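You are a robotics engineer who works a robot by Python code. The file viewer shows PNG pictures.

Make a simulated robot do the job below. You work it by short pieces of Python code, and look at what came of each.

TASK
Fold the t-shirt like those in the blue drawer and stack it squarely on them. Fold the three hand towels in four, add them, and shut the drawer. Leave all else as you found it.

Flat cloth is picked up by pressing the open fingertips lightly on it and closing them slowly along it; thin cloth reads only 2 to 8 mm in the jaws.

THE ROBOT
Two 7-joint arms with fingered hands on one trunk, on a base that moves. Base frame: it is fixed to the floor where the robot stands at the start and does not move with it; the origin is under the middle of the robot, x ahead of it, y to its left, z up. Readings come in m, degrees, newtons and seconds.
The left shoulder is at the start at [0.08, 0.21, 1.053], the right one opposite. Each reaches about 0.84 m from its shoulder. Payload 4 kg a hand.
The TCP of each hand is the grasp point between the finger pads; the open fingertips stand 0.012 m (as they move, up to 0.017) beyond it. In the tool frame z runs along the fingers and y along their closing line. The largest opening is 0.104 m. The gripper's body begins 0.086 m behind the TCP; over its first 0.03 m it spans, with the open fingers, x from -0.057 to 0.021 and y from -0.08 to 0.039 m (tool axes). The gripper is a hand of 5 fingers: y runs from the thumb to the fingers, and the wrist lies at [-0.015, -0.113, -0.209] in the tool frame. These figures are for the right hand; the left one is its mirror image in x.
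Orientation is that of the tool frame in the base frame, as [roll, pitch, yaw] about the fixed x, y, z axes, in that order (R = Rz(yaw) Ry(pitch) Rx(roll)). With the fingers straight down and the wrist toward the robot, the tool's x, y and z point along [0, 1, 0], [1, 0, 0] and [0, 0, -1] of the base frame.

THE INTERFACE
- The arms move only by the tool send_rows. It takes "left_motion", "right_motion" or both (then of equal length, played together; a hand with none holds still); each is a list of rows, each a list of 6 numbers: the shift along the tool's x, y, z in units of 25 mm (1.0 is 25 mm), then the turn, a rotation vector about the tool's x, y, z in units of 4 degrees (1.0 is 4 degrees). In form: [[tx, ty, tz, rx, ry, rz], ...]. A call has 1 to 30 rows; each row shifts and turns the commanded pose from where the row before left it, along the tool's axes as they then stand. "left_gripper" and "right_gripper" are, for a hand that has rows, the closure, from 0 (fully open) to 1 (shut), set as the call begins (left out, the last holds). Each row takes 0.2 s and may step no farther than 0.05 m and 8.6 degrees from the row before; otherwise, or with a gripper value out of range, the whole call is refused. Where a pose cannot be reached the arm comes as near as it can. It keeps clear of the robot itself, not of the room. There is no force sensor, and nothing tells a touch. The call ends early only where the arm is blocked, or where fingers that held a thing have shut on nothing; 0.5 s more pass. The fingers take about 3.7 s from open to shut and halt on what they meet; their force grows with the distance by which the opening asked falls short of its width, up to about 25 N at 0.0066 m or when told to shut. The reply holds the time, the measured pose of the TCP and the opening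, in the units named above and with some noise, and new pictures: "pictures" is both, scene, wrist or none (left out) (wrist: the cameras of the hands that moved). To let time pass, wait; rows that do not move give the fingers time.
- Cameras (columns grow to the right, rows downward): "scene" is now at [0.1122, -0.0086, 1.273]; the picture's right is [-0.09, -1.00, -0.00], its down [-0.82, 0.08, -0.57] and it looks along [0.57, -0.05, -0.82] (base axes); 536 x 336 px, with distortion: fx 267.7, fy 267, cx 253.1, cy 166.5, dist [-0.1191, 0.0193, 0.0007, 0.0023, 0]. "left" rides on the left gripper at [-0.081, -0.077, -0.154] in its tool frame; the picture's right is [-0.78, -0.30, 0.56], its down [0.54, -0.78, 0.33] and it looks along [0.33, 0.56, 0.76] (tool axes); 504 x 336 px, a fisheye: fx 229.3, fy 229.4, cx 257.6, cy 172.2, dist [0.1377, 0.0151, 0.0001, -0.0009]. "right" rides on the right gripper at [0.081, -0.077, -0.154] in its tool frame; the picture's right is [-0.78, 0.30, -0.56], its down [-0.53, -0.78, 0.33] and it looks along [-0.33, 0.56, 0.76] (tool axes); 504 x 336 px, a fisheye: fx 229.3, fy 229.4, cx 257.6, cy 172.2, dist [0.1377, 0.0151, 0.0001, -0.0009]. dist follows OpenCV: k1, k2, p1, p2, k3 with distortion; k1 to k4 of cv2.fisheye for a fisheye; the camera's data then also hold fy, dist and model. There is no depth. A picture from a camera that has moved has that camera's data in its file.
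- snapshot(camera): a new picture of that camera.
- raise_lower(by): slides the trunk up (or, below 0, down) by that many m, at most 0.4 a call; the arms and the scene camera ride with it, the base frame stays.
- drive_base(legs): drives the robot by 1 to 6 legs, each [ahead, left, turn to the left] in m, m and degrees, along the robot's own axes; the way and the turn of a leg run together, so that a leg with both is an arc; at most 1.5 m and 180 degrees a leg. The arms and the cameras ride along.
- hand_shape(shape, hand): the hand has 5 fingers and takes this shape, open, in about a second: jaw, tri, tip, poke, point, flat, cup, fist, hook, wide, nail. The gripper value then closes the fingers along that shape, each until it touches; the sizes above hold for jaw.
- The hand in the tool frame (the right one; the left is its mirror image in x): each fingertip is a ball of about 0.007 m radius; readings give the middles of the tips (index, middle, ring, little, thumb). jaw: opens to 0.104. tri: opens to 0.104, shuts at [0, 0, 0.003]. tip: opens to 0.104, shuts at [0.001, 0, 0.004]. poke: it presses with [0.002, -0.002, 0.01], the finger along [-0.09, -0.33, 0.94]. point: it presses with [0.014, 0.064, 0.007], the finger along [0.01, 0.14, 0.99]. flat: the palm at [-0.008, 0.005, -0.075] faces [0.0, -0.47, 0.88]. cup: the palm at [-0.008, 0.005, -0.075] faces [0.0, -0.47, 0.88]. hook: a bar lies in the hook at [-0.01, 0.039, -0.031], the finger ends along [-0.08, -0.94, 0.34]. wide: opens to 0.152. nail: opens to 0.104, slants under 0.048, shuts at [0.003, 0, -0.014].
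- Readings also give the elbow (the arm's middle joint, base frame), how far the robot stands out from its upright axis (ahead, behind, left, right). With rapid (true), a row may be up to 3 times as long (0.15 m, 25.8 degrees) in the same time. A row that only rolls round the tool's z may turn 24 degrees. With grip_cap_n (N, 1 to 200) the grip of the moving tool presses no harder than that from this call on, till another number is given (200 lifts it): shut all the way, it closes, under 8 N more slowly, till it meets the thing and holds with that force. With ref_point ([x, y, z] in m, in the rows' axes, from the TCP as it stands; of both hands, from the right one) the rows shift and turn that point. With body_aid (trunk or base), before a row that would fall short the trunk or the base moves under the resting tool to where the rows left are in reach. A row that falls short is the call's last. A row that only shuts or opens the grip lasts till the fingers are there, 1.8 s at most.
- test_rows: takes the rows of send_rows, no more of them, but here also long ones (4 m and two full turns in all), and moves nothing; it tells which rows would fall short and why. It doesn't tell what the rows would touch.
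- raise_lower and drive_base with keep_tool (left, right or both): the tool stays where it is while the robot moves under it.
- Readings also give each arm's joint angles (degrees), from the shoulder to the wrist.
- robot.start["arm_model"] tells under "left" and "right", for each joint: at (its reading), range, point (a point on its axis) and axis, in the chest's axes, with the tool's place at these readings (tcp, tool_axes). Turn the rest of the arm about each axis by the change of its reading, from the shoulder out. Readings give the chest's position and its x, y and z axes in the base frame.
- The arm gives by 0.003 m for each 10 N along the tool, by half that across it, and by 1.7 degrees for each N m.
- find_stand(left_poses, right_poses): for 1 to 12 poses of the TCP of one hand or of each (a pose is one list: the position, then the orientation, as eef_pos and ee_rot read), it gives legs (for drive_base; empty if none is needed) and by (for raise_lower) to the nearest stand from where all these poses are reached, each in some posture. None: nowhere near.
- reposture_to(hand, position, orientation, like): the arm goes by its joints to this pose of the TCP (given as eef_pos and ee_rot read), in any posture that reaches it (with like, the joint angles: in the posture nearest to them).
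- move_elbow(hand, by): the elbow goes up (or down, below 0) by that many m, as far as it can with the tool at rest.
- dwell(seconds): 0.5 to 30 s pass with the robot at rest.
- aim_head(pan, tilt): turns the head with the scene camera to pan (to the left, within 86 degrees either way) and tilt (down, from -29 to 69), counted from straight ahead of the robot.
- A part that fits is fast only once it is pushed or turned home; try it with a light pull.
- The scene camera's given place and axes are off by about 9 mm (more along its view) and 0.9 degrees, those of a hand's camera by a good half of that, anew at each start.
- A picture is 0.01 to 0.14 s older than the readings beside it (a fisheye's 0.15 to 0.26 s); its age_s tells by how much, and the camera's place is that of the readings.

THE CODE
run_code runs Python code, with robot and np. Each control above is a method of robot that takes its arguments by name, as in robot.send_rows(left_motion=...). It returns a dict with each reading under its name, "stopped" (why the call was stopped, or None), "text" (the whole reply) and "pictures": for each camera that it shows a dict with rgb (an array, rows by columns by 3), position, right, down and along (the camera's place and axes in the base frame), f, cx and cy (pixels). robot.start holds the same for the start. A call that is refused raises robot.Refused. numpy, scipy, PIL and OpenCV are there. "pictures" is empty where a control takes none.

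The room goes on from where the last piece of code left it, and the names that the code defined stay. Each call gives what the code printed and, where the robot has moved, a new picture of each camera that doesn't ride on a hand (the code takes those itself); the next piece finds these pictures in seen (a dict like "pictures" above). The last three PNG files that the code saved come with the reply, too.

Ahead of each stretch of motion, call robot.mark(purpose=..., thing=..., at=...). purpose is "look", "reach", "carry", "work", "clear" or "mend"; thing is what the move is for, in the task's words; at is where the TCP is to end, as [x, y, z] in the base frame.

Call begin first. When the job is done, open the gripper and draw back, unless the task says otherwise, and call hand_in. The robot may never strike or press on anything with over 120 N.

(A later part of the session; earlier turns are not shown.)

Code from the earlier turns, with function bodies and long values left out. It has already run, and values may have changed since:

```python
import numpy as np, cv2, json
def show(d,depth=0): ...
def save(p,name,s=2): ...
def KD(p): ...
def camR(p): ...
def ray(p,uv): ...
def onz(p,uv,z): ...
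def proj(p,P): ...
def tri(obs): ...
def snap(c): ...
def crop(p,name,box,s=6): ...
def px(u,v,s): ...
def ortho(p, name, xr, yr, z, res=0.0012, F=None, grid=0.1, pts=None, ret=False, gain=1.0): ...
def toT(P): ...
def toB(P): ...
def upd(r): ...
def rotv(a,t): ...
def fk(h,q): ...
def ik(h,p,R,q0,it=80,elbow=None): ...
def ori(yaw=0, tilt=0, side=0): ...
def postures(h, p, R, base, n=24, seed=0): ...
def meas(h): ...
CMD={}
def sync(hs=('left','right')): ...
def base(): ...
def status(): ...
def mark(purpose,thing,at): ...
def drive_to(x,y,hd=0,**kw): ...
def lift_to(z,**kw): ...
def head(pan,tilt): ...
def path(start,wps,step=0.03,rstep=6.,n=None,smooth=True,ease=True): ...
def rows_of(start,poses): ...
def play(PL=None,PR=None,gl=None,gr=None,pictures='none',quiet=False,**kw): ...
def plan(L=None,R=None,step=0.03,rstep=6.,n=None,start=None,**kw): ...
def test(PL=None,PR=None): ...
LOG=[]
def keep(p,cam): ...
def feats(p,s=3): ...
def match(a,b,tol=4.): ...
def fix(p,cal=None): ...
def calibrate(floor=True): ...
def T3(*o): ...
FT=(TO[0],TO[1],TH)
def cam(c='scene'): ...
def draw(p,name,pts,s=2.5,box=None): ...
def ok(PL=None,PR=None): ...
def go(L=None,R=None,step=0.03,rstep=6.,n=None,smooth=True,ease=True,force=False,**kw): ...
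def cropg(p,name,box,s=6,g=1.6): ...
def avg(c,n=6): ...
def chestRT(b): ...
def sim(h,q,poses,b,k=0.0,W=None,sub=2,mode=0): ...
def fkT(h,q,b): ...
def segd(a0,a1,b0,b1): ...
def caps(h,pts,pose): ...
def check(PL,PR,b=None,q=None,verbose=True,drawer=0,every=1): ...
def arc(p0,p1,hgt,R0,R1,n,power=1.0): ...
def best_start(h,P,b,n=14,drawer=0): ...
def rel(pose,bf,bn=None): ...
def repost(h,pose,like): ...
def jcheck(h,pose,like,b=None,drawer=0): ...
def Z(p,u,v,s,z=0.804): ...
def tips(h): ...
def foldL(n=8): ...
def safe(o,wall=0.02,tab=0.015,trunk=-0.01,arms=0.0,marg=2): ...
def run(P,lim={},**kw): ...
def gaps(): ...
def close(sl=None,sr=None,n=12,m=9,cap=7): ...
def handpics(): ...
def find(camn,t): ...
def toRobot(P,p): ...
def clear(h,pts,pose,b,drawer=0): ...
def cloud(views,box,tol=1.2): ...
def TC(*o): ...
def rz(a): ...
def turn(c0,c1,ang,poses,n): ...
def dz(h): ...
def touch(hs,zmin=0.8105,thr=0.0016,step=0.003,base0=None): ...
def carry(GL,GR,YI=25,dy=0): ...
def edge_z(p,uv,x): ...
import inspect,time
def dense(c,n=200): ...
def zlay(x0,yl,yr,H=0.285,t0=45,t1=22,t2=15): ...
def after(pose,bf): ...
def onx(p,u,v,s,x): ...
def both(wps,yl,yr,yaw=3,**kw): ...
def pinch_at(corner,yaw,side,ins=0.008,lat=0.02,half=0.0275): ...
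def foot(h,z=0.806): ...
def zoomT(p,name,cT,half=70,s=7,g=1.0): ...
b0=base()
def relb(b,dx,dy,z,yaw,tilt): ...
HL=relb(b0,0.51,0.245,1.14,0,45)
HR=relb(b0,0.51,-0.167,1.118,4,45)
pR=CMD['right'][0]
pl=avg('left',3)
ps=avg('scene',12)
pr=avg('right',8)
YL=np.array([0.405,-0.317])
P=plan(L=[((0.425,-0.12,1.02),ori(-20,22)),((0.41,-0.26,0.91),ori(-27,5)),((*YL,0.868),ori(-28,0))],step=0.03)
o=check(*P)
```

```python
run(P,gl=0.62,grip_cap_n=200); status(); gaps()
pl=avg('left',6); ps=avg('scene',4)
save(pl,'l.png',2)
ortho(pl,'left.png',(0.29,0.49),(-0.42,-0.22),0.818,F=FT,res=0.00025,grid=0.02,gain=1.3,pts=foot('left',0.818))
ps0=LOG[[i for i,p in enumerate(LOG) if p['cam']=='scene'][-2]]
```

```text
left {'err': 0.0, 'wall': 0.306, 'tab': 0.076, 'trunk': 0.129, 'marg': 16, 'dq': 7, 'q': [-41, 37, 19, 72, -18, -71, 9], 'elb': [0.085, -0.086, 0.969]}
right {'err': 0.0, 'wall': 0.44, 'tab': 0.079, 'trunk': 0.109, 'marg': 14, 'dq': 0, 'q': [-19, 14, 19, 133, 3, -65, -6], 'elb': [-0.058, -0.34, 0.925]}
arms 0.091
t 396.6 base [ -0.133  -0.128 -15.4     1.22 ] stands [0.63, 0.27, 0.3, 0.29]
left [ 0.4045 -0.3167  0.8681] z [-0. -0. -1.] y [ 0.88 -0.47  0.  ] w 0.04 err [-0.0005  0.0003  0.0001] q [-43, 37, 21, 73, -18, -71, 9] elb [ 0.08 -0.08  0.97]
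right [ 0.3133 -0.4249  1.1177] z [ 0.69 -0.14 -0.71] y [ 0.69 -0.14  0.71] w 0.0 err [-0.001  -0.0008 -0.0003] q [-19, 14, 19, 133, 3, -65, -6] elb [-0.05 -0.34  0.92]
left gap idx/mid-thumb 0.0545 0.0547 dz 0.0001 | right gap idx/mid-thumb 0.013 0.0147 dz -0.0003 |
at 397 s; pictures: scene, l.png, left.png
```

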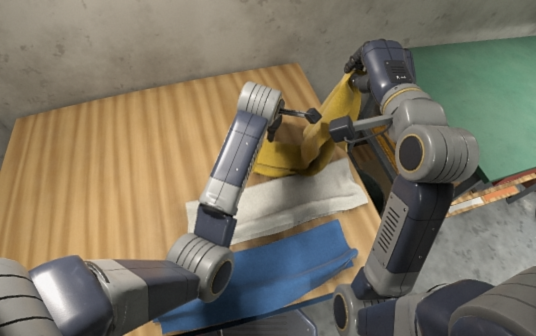

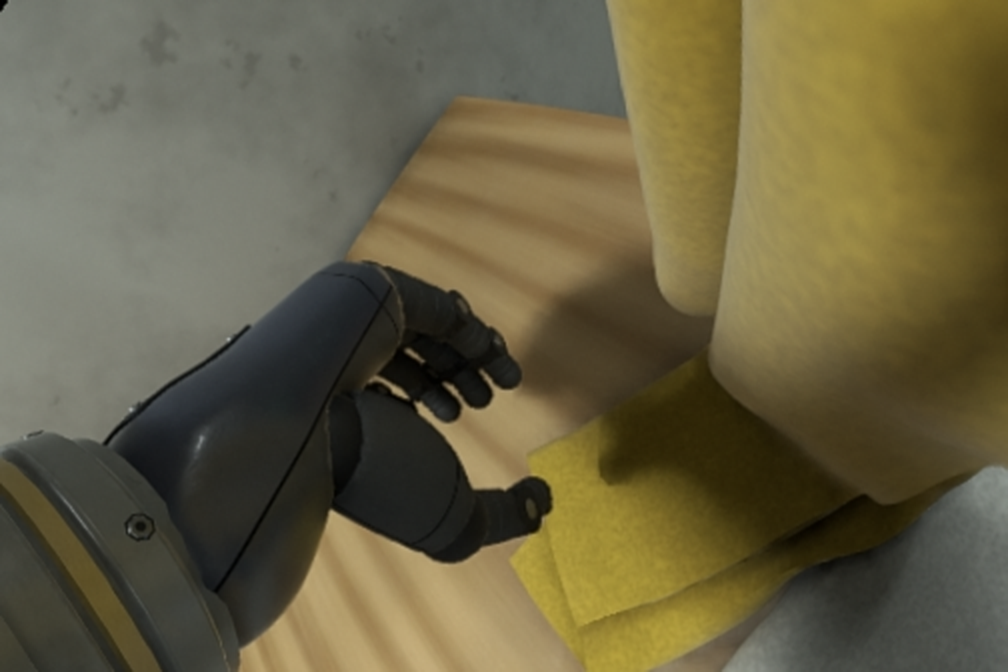

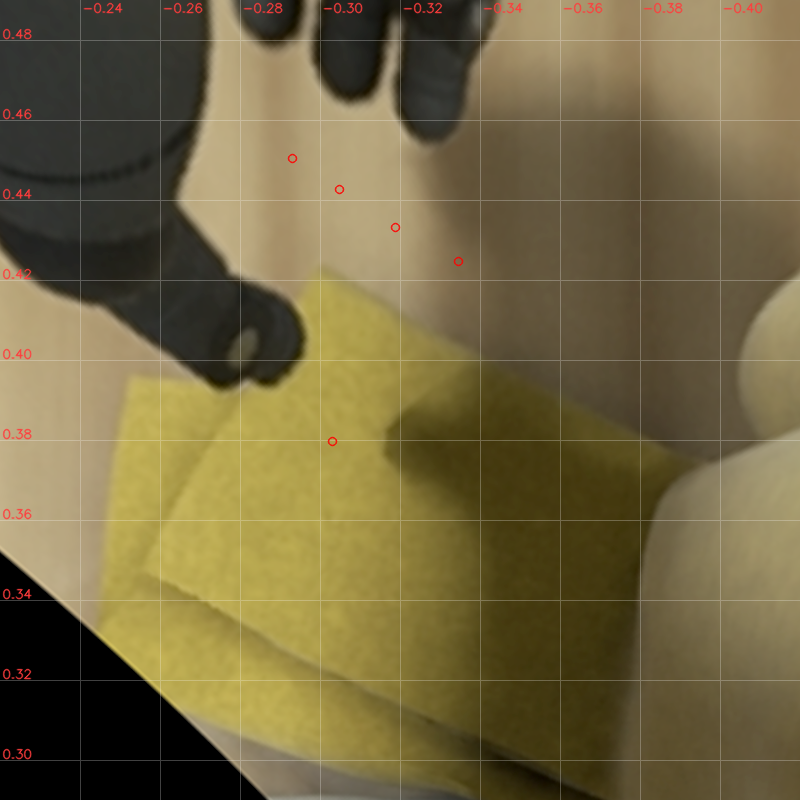

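```python
n_=np.array([0.883,-0.469]); t_=np.array([-0.469,-0.883])
th=np.array([0.423,-0.301])+0.021*t_-0.029*n_
Rm=ori(-28,-15)
A=th+0.0265*n_; B=th+0.0085*n_
P=plan(L=[((*A,0.84),Rm),((*A,0.818),Rm)],step=0.01)
run(P); gaps()
PL=[(np.r_[A+(B-A)*s,0.818-0.0045*s],Rm) for s in np.linspace(1/12,1,12)]; PL+=[PL[-1]]*6
pl0=avg('left',2); cropg(pl0,'l0.png',(190,140,380,290),5,1.5)
play(PL,None,gl=1,grip_cap_n=7); gaps()
pl=avg('left',3); cropg(pl,'l.png',(190,140,380,290),5,1.5)
```

```text
left {'err': 0.0, 'wall': 0.286, 'tab': 0.058, 'trunk': 0.142, 'marg': 39, 'dq': 6, 'q': [-36, 48, 22, 50, -19, -73, 7], 'elb': [0.122, -0.114, 1.005]}
right {'err': 0.0, 'wall': 0.44, 'tab': 0.079, 'trunk': 0.109, 'marg': 14, 'dq': 0, 'q': [-19, 14, 19, 133, 3, -65, -6], 'elb': [-0.059, -0.34, 0.925]}
arms 0.09
left gap idx/mid-thumb 0.0545 0.0547 dz 0.0006 | right gap idx/mid-thumb 0.013 0.0147 dz -0.0003 | 
left gap idx/mid-thumb 0.0173 0.0168 dz 0.0021 | right gap idx/mid-thumb 0.013 0.0147 dz -0.0002 |
at 402 s; pictures: scene, l0.png, l.png
```

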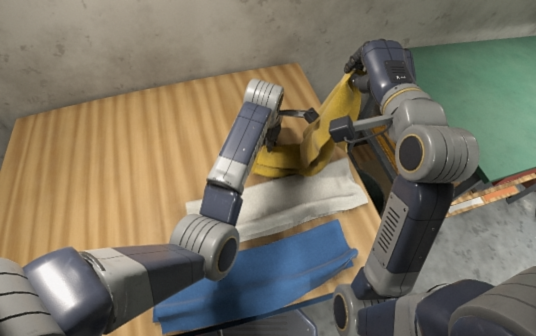

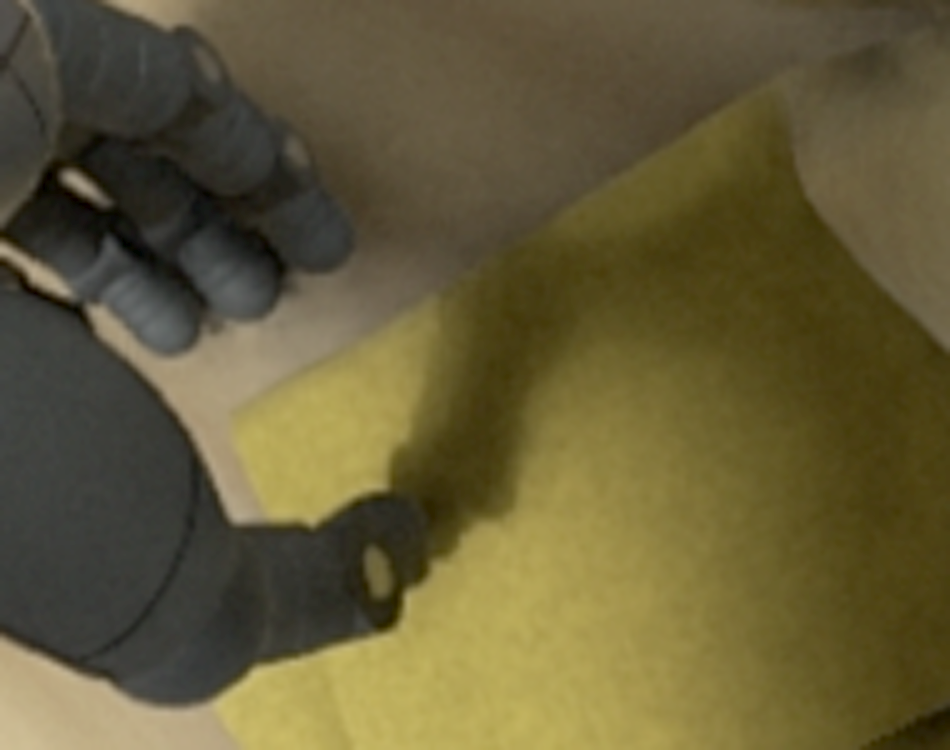

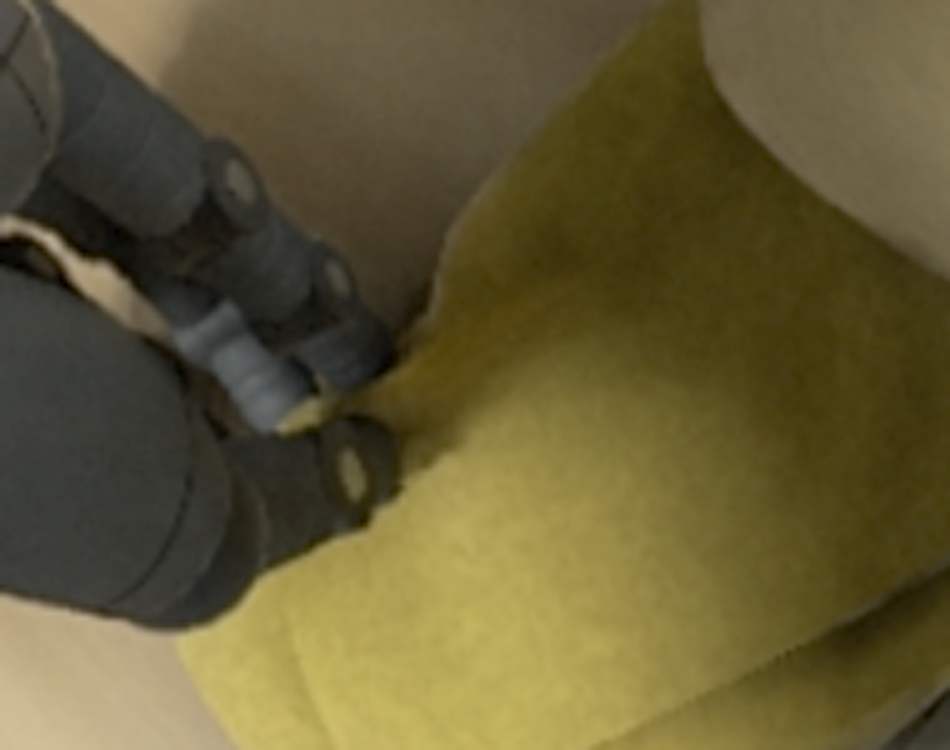

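```python
pL=CMD['left'][0]
P=plan(L=[((pL[0],pL[1]+0.005,0.84),ori(-28,-10)),((pL[0],pL[1]+0.025,0.885),ori(-25,0))],step=0.014)
run(P,gl=1,grip_cap_n=14); gaps()
pl=avg('left',3); ps=avg('scene',3); save(pl,'l.png',2); cropg(ps,'c.png',(215,60,375,200),6,1.1)
```

```text
left {'err': 0.0, 'wall': 0.303, 'tab': 0.06, 'trunk': 0.142, 'marg': 39, 'dq': 5, 'q': [-42, 34, 22, 81, -18, -76, 9], 'elb': [0.073, -0.076, 0.961]}
right {'err': 0.0, 'wall': 0.44, 'tab': 0.079, 'trunk': 0.109, 'marg': 14, 'dq': 0, 'q': [-19, 14, 19, 133, 3, -65, -6], 'elb': [-0.059, -0.34, 0.925]}
arms 0.095
left gap idx/mid-thumb 0.0146 0.0117 dz -0.0 | right gap idx/mid-thumb 0.013 0.0147 dz -0.0002 |
at 405 s; pictures: scene, l.png, c.png
```

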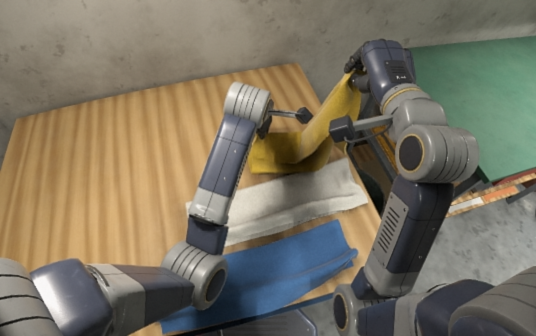

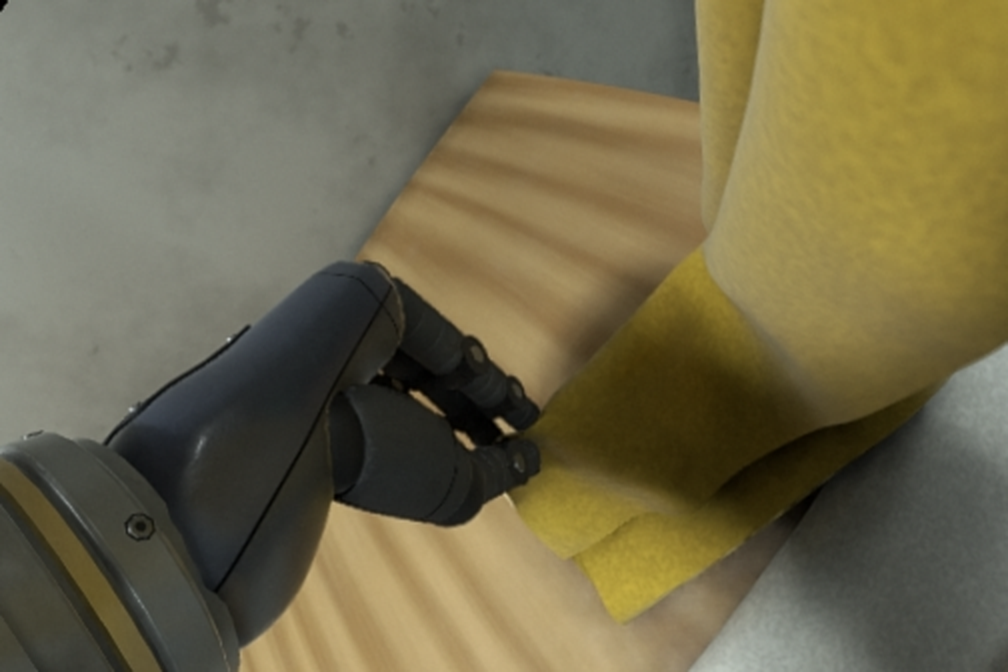

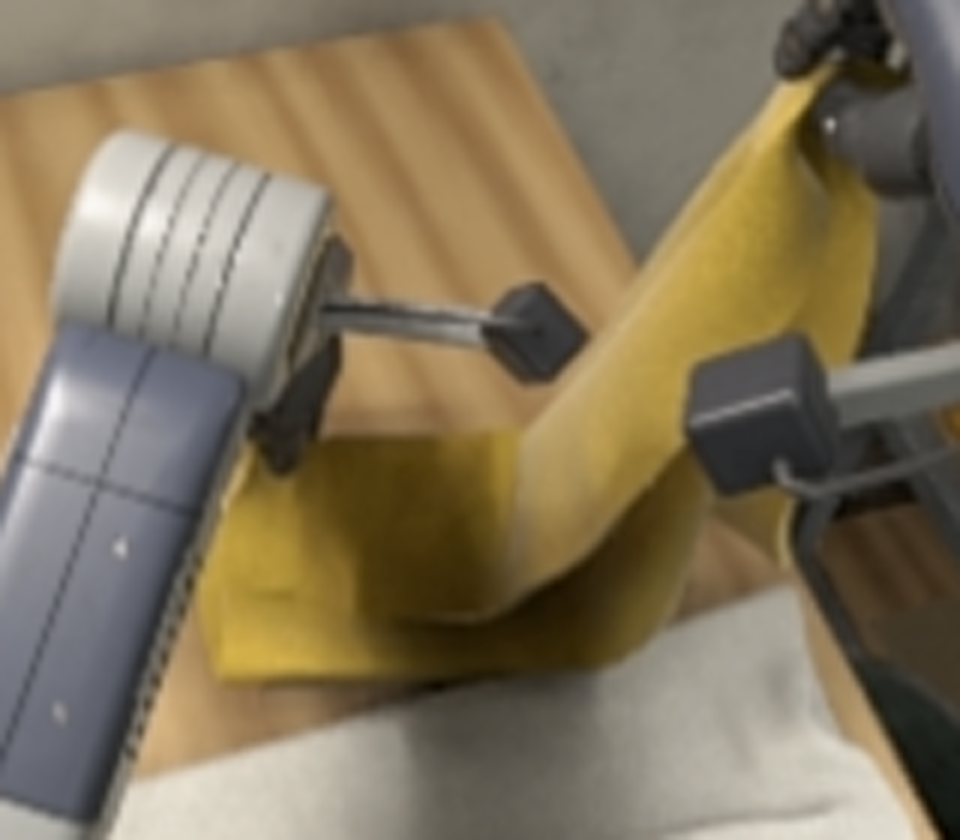

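```python
HL=relb(b0,0.51,0.235,1.085,0,40)
mark('carry','yellow hand towel, lifting it',HL[0])
P=plan(L=[((0.405,-0.17,0.98),ori(-20,18)),HL],step=0.022)
run(P); status(); gaps()
time.sleep(1.0)
ps=avg('scene',3); pl=avg('left',3); pr=avg('right',3)
save(pl,'l.png',2); save(pr,'r.png',2); save(ps,'s.png',2)
```

```text
left {'err': 0.0, 'wall': 0.318, 'tab': 0.066, 'trunk': 0.125, 'marg': 18, 'dq': 5, 'q': [-21, 15, 35, 129, 11, -67, -16], 'elb': [0.041, 0.009, 0.927]}
right {'err': 0.0, 'wall': 0.44, 'tab': 0.079, 'trunk': 0.109, 'marg': 14, 'dq': 0, 'q': [-19, 14, 19, 133, 3, -65, -6], 'elb': [-0.059, -0.34, 0.925]}
arms 0.099
t 409.4 base [ -0.133  -0.128 -15.4     1.22 ] stands [0.53, 0.27, 0.3, 0.29]
left [ 0.4185 -0.0368  1.0846] z [ 0.62 -0.17 -0.77] y [ 0.74 -0.21  0.64] w 0.0 err [-0.0025 -0.0003 -0.0004] q [-24, 14, 36, 131, 10, -67, -14] elb [0.04 0.01 0.92]
right [ 0.3136 -0.4242  1.1179] z [ 0.69 -0.14 -0.71] y [ 0.69 -0.14  0.71] w 0.0 err [-0.0007 -0.0001 -0.0001] q [-19, 14, 19, 133, 3, -65, -6] elb [-0.05 -0.34  0.92]
left gap idx/mid-thumb 0.0149 0.0134 dz -0.0004 | right gap idx/mid-thumb 0.013 0.0147 dz -0.0001 |
at 411 s; pictures: scene, l.png, r.png, s.png
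```

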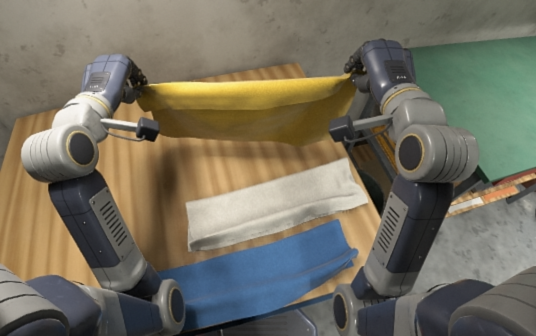

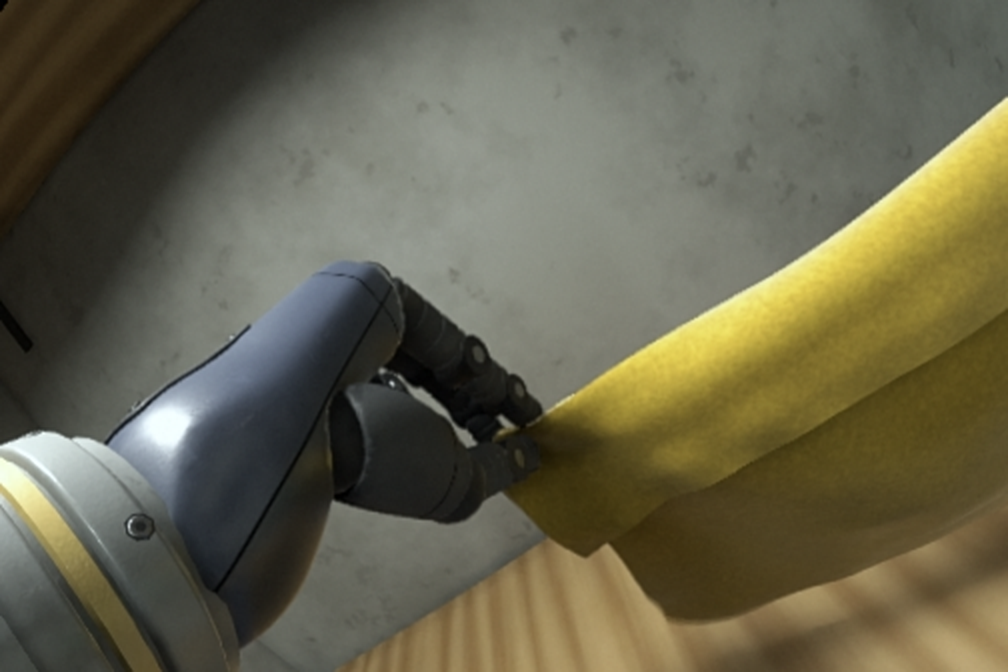

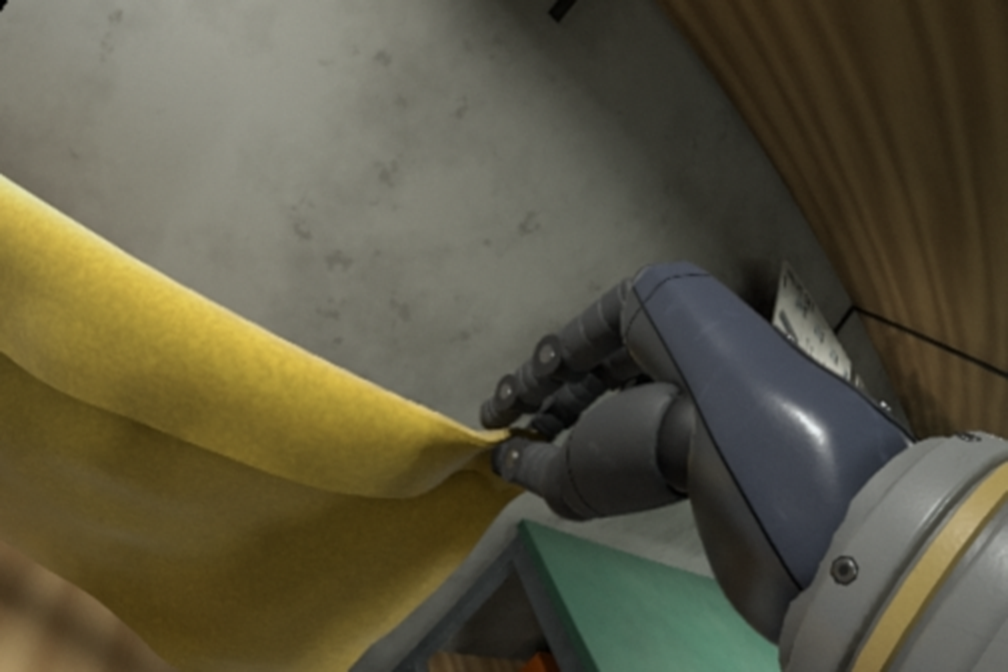

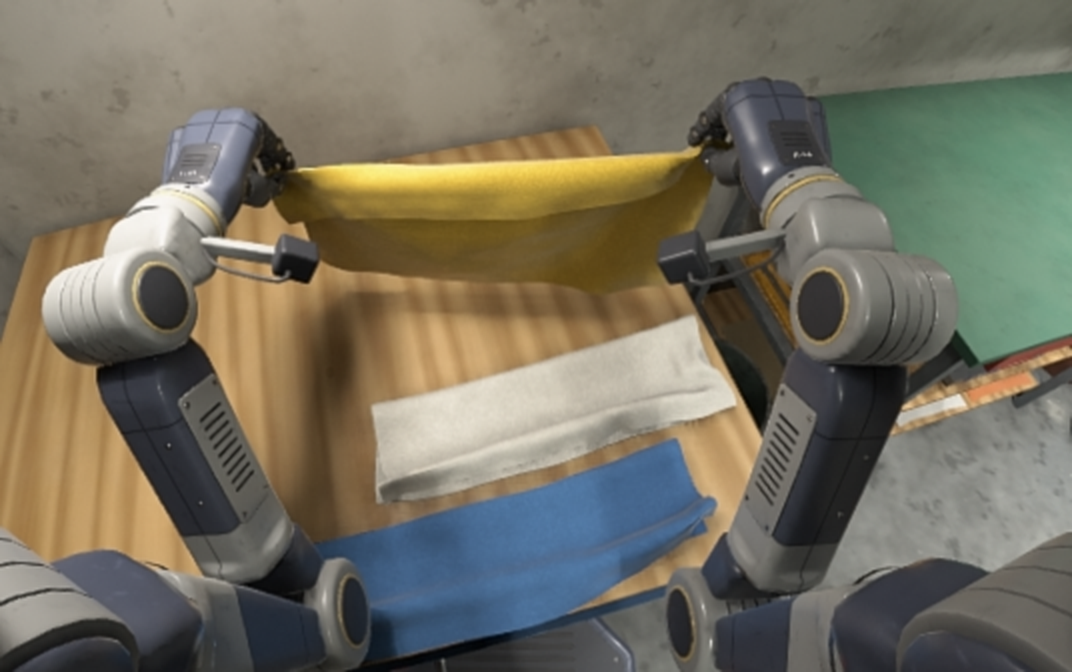

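```python
mark('carry','yellow hand towel, to the free left half of the table',(0.175,0.215,1.10))
drive_to(-0.335,0.18,0); status(); gaps()
time.sleep(2.0)
ps=avg('scene',3); pl=avg('left',3); pr=avg('right',3)
save(pl,'l.png',2); save(pr,'r.png',2); save(ps,'s.png',2)
```

```text
t 414.1 base [-0.331  0.179  0.7    1.22 ] stands [0.53, 0.27, 0.3, 0.29]
left [0.1739 0.414  1.0849] z [ 0.64  0.01 -0.77] y [0.77 0.   0.64] w 0.0 err [0. 0. 0.] q [-24, 14, 36, 131, 10, -67, -15] elb [-0.21  0.36  0.92]
right [0.1783 0.0127 1.1178] z [ 0.71  0.06 -0.71] y [0.7  0.06 0.71] w 0.0 err [0. 0. 0.] q [-19, 14, 19, 133, 3, -65, -6] elb [-0.2  -0.    0.92]
left gap idx/mid-thumb 0.0145 0.0138 dz 0.0 | right gap idx/mid-thumb 0.0135 0.0141 dz 0.0 |
at 417 s; pictures: scene, l.png, r.png, s.png
```

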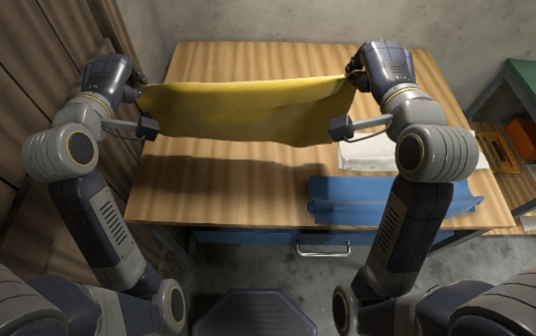

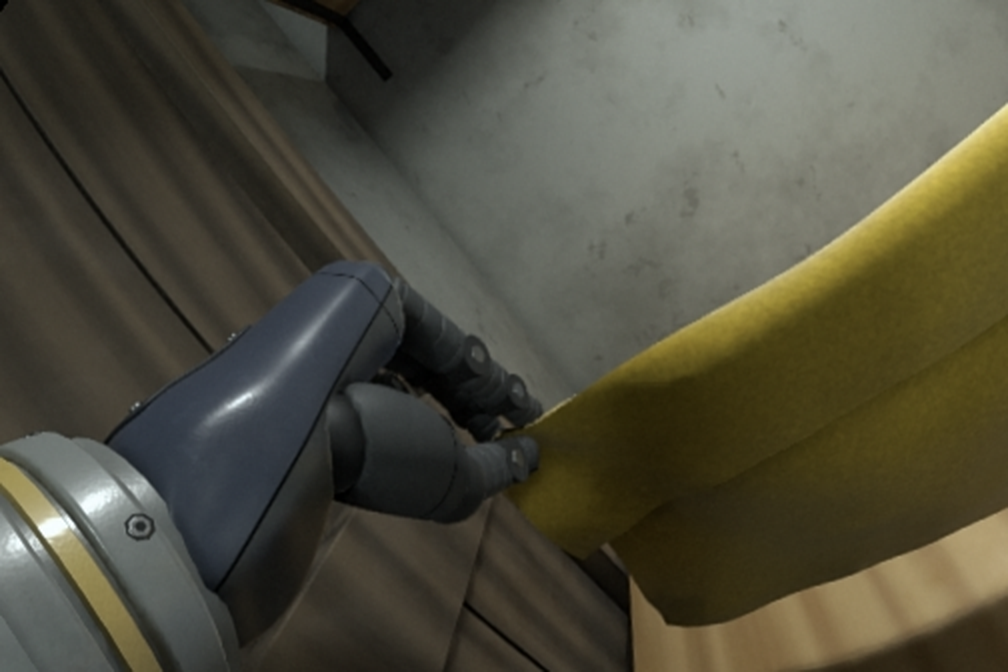

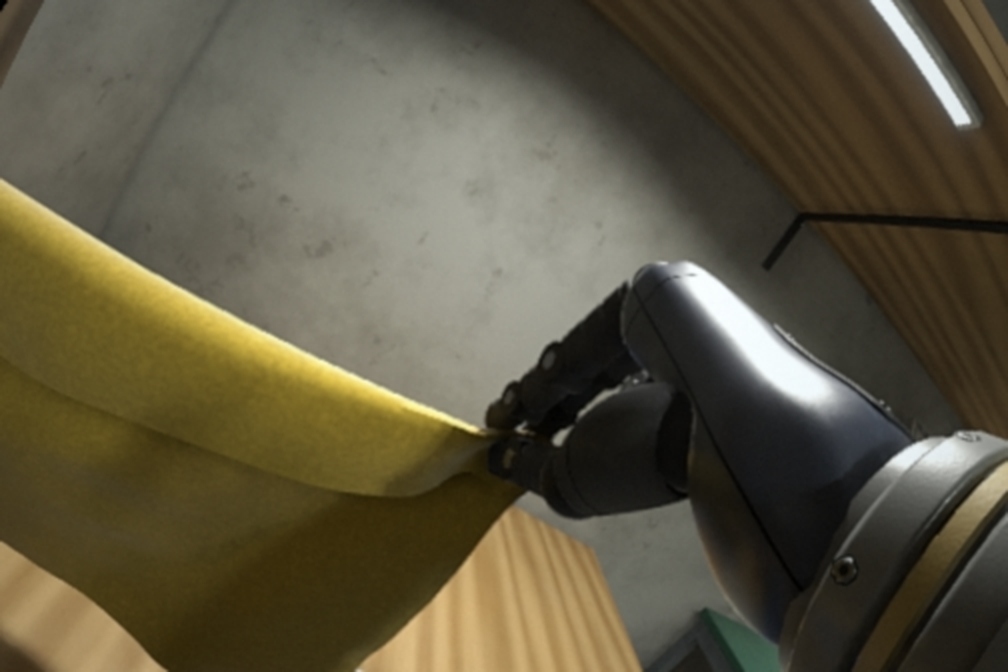

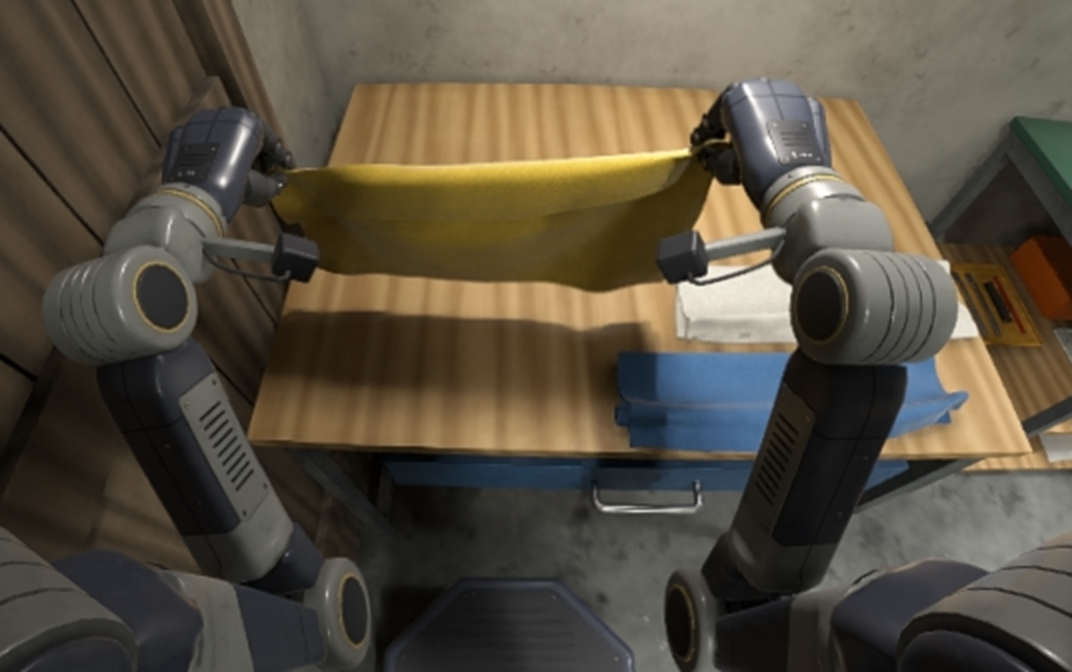

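```python
yl,yr=0.425,0.02
P=plan(L=[((0.145,yl,1.018),ori(0,36)),((0.165,yl,0.997),ori(0,33)),((0.245,yl,0.96),ori(0,25)),((0.335,yl,0.886),ori(0,14))],
       R=[((0.145,yr,1.068),ori(4,40)),((0.165,yr,1.047),ori(4,36)),((0.245,yr,1.01),ori(3,28)),((0.335,yr,0.933),ori(3,16))],step=0.02)
mark('work','yellow hand towel, first fold',(0.335,0.22,0.91))
run(P); status(); gaps()
ps=avg('scene'); pl=avg('left'); pr=avg('right')
save(pl,'l.png',2); save(pr,'r.png',2)
ortho(ps,'o.png',(0.05,0.45),(-0.1,0.53),0.805,F=FT,res=0.0006,grid=0.05,gain=1.2)
```

```text
left {'err': 0.0, 'wall': 0.08, 'tab': 0.117, 'trunk': 0.114, 'marg': 15, 'dq': 6, 'q': [-14, 37, 33, 72, -2, -56, -22], 'elb': [-0.095, 0.34, 0.972]}
right {'err': 0.0, 'wall': 0.397, 'tab': 0.133, 'trunk': 0.091, 'marg': 11, 'dq': 5, 'q': [-15, 36, 18, 79, -5, -61, -7], 'elb': [-0.098, 0.019, 0.967]}
arms 0.205
t 420.5 base [-0.331  0.179  0.7    1.221] stands [0.7, 0.27, 0.3, 0.29]
left [0.3353 0.4245 0.8859] z [ 0.24  0.   -0.97] y [ 0.97 -0.01  0.24] w 0.0 err [ 0.0003 -0.0005 -0.0001] q [-15, 36, 33, 74, -2, -56, -23] elb [-0.1   0.34  0.97]
right [0.3357 0.0202 0.9329] z [ 0.28  0.02 -0.96] y [0.96 0.05 0.28] w 0.0 err [ 0.0007  0.0002 -0.0001] q [-14, 35, 17, 81, -4, -61, -7] elb [-0.1   0.02  0.96]
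left gap idx/mid-thumb 0.0144 0.0126 dz -0.0001 | right gap idx/mid-thumb 0.0135 0.0141 dz -0.0001 |
at 421 s; pictures: scene, l.png, r.png, o.png
```

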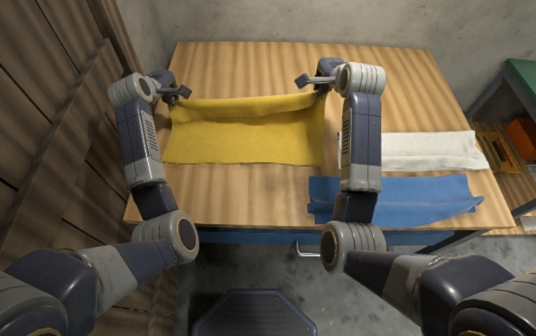

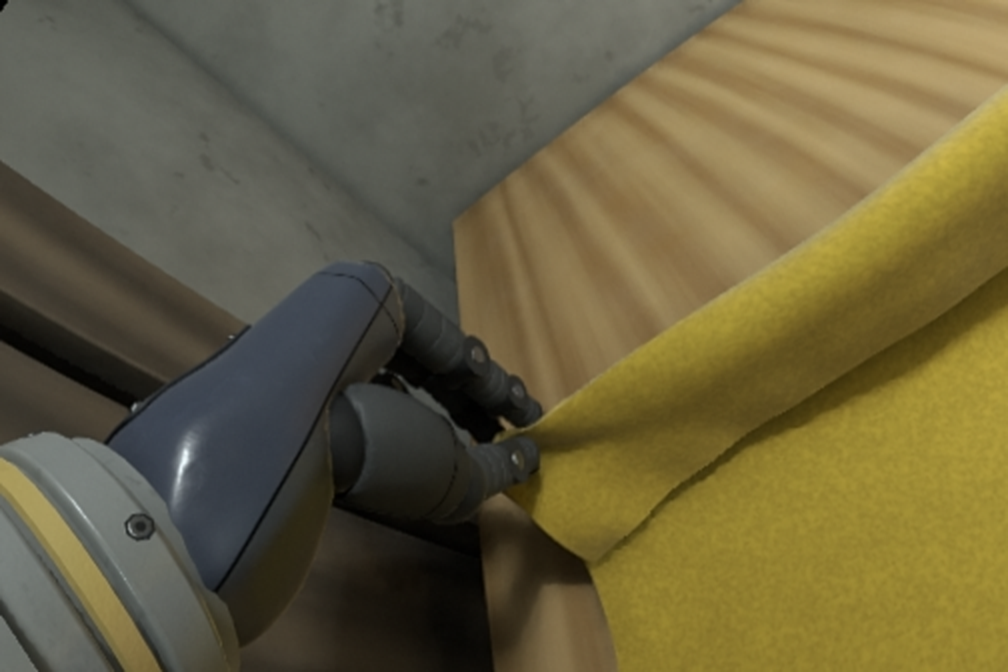

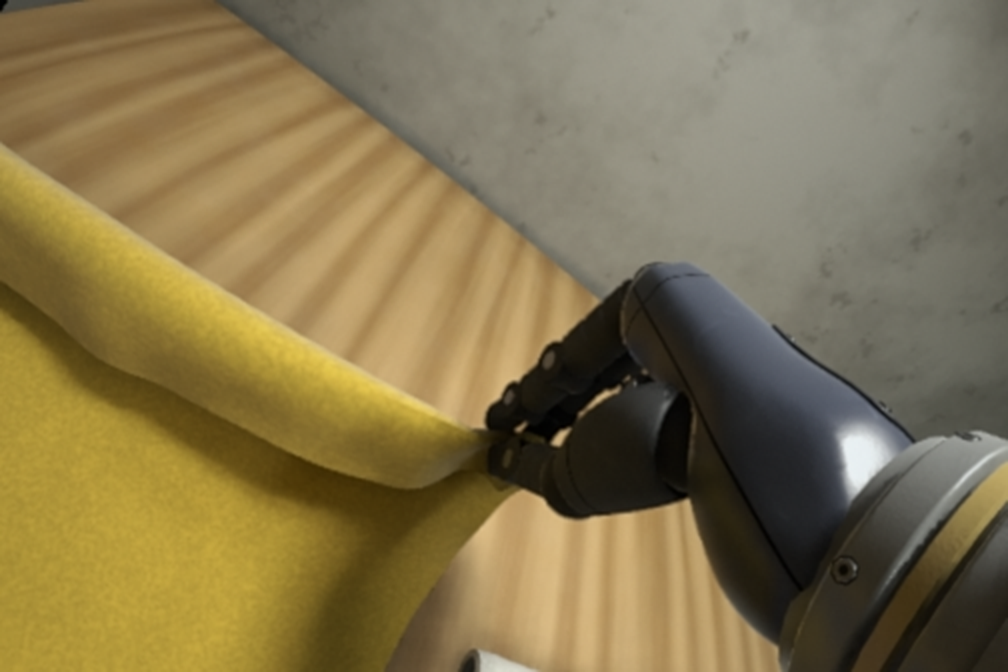

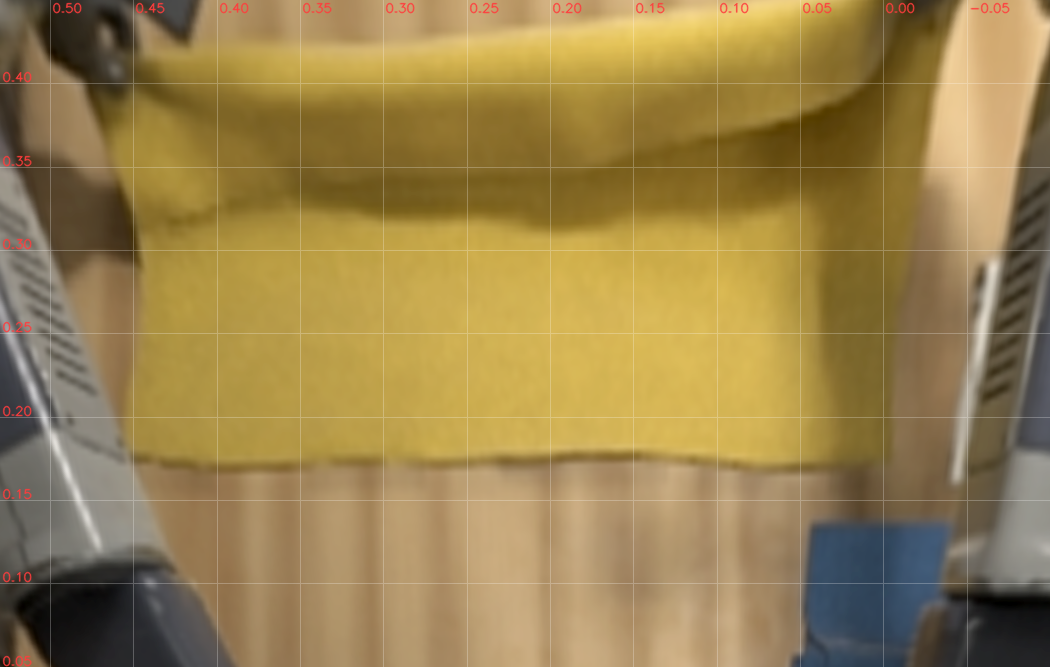

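```python
from scipy.interpolate import PchipInterpolator
def timed(h,wps,ks):
    # wps: (x,y,z,yaw,tilt) reached at rows ks; starts from the commanded pose
    p,R=CMD[h]; yaw=np.degrees(np.arctan2(-R[0,0],R[1,0])); tilt=np.degrees(np.arcsin(R[2,1]))
    f=PchipInterpolator([0]+list(ks),np.array([[*p,yaw,tilt]]+[list(w) for w in wps]))
    return [(f(k)[:3],ori(f(k)[3],f(k)[4])) for k in range(1,ks[-1]+1)]
ks=[4,9,11,14,18]
PL=timed('left',[(0.28,0.428,0.905,0,6),(0.205,0.43,0.908,-2,-2),(0.195,0.43,0.893,-3,-5),(0.232,0.431,0.868,-4,-6),(0.262,0.431,0.825,-5,-6)],ks)
PR=timed('right',[(0.28,0.021,0.93,2,8),(0.205,0.022,0.895,0,0),(0.185,0.022,0.866,0,-5),(0.193,0.022,0.844,-1,-6),(0.213,0.022,0.825,-2,-6)],ks)
print([round(float(np.linalg.norm(a[0]-b[0])),3) for a,b in zip(PL,PR)])
mark('work','yellow hand towel, first fold',(0.24,0.225,0.825))
run((PL,PR)); gaps()
ps=avg('scene'); pl=avg('left'); pr=avg('right')
save(pl,'l.png',2); save(pr,'r.png',2)
ortho(ps,'o.png',(0.05,0.45),(-0.1,0.53),0.808,F=FT,res=0.0006,grid=0.05,gain=1.2)
```

```text
[0.408, 0.408, 0.408, 0.408, 0.408, 0.408, 0.408, 0.408, 0.408, 0.409, 0.409, 0.41, 0.411, 0.412, 0.412, 0.412, 0.412, 0.412]
left {'err': 0.0, 'wall': 0.066, 'tab': 0.065, 'trunk': 0.168, 'marg': 26, 'dq': 5, 'q': [-12, 36, 33, 70, -6, -73, -26], 'elb': [-0.098, 0.348, 0.969]}
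right {'err': 0.0, 'wall': 0.41, 'tab': 0.065, 'trunk': 0.161, 'marg': 31, 'dq': 4, 'q': [-19, 23, 18, 85, -9, -76, 3], 'elb': [-0.159, 0.01, 0.938]}
arms 0.2
left gap idx/mid-thumb 0.0164 0.0146 dz 0.0017 | right gap idx/mid-thumb 0.0142 0.0143 dz 0.0021 |
at 425 s; pictures: scene, l.png, r.png, o.png
```

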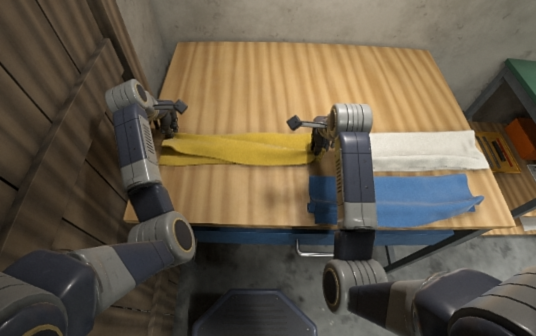

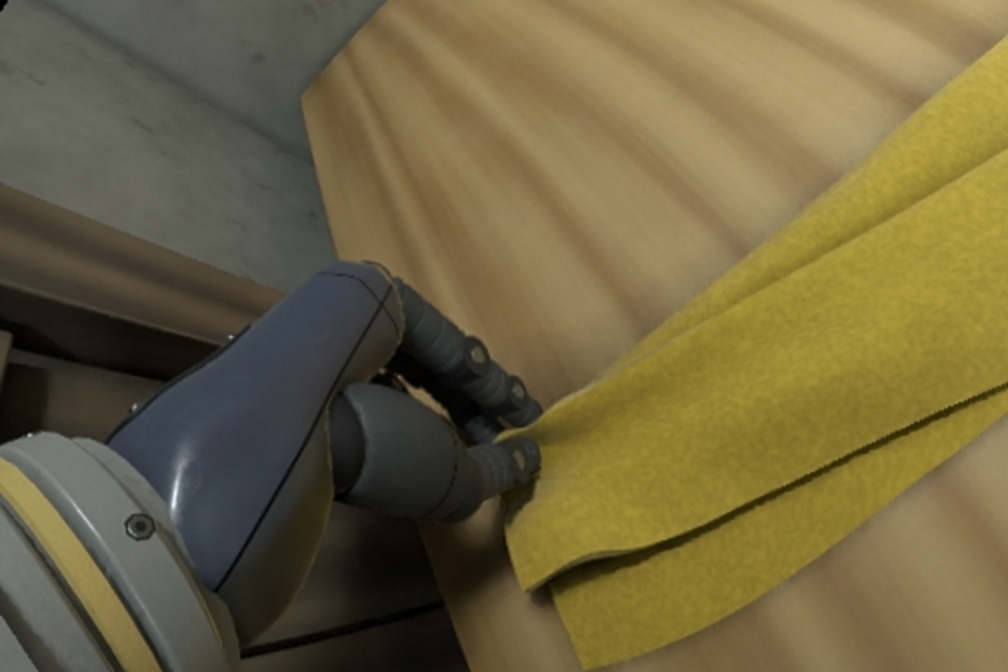

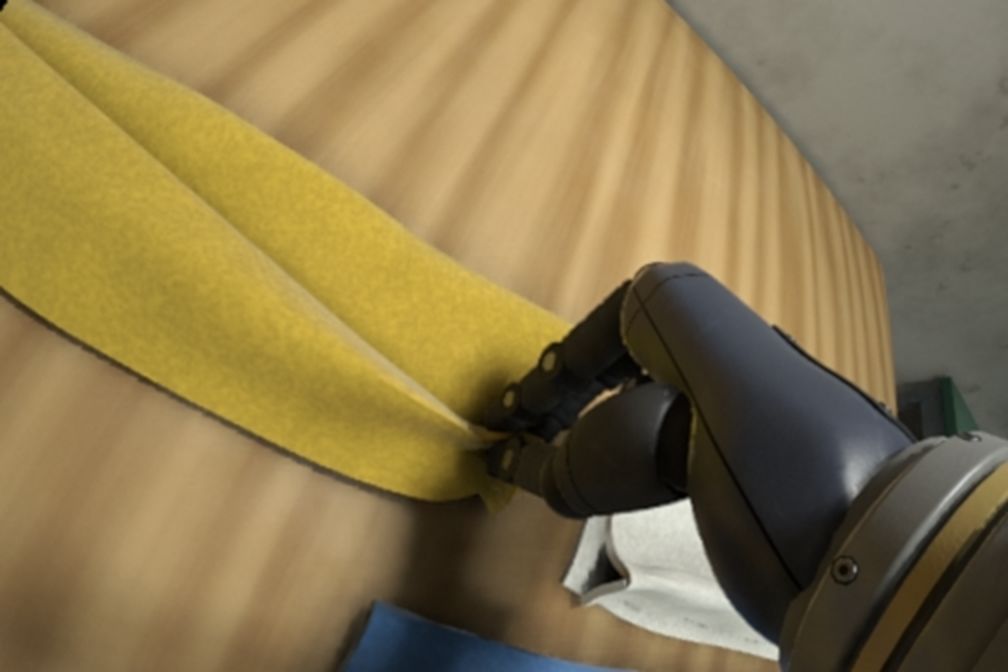

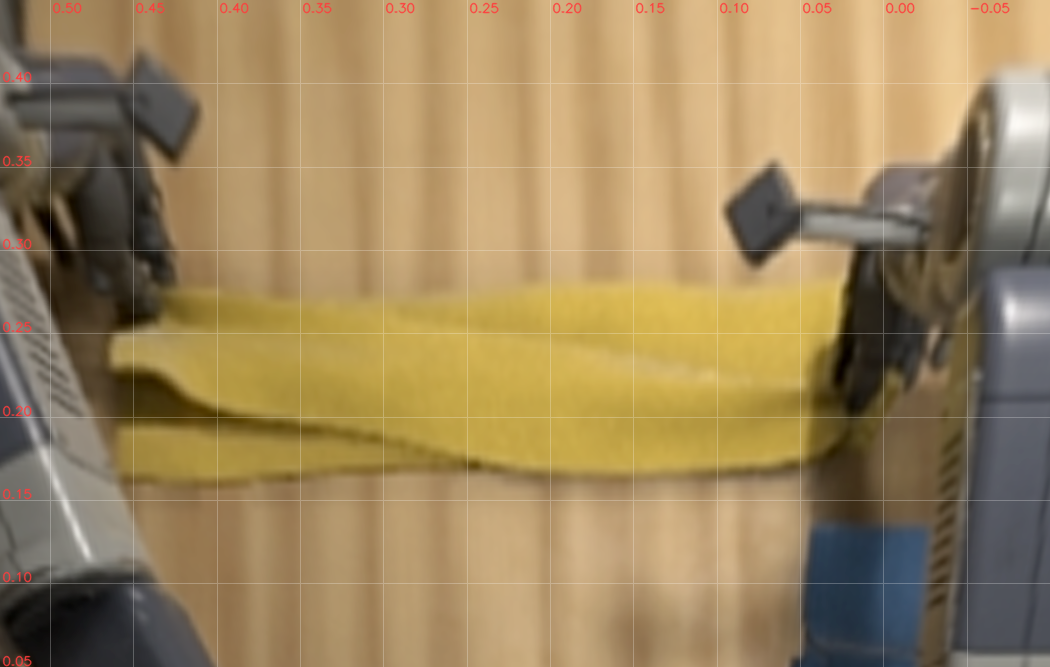

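```python
mark('mend','yellow hand towel, opening the pleated fold',(0.355,0.225,0.835))
ks=[3,8]
PL=timed('left',[(0.29,0.43,0.85,-3,0),(0.36,0.428,0.836,0,5)],ks)
PR=timed('right',[(0.25,0.022,0.855,0,0),(0.35,0.022,0.84,2,5)],ks)
run((PL,PR))
play([PL[-1]]*5,[PR[-1]]*5,gl=0.57,gr=0.57,grip_cap_n=200); gaps()
ks=[3,6,10]
PL=timed('left',[(0.355,0.43,0.875,0,4),(0.29,0.434,0.89,-2,3),(0.205,0.438,0.85,-5,2)],ks)
PR=timed('right',[(0.345,0.022,0.88,2,4),(0.29,0.021,0.89,3,3),(0.212,0.02,0.85,5,2)],ks)
run((PL,PR)); status()
pl=avg('left'); pr=avg('right')
for h,pc in (('left',pl),('right',pr)):
    c=meas(h)[0]
    ortho(pc,h+'.png',(c[0]-0.08,c[0]+0.1),(c[1]-0.09,c[1]+0.09),0.805,F=FT,res=0.00025,grid=0.02,pts=foot(h,0.805),gain=1.4)
    print(h,np.round(foot(h),3)[[0,1,4],:2])
```

```text
left {'err': 0.0, 'wall': 0.067, 'tab': 0.072, 'trunk': 0.179, 'marg': 43, 'dq': 6, 'q': [-9, 46, 32, 52, -9, -53, -21], 'elb': [-0.055, 0.351, 1.001]}
right {'err': 0.0, 'wall': 0.373, 'tab': 0.076, 'trunk': 0.163, 'marg': 39, 'dq': 8, 'q': [-13, 41, 18, 58, -8, -55, -5], 'elb': [-0.076, 0.019, 0.982]}
arms 0.2
left gap idx/mid-thumb 0.0603 0.0603 dz 0.0 | right gap idx/mid-thumb 0.06 0.0611 dz 0.0004 | 
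left {'err': 0.0, 'wall': 0.057, 'tab': 0.087, 'trunk': 0.163, 'marg': 39, 'dq': 8, 'q': [-16, 21, 35, 92, 4, -75, -27], 'elb': [-0.167, 0.354, 0.936]}
right {'err': 0.0, 'wall': 0.373, 'tab': 0.087, 'trunk': 0.16, 'marg': 41, 'dq': 6, 'q': [-18, 18, 19, 93, -2, -72, -6], 'elb': [-0.18, 0.002, 0.93]}
arms 0.2
t 431.8 base [-0.331  0.179  0.7    1.22 ] stands [0.6, 0.27, 0.32, 0.29]
left [0.2053 0.438  0.85  ] z [ 0.04 -0.   -1.  ] y [ 1.   -0.08  0.04] w 0.044 err [ 0.0003 -0.      0.    ] q [-17, 21, 36, 94, 4, -75, -26] elb [-0.17  0.35  0.93]
right [0.2112 0.0197 0.8501] z [ 0.04  0.   -1.  ] y [1.   0.08 0.04] w 0.0446 err [-0.0008 -0.0003  0.0001] q [-18, 17, 18, 95, -2, -72, -5] elb [-0.18  0.    0.93]
left [[0.235 0.429]
 [0.236 0.447]
 [0.175 0.44 ]]
right [[0.24  0.028]
 [0.242 0.012]
 [0.181 0.017]]
at 432 s; pictures: scene, left.png, right.png
```

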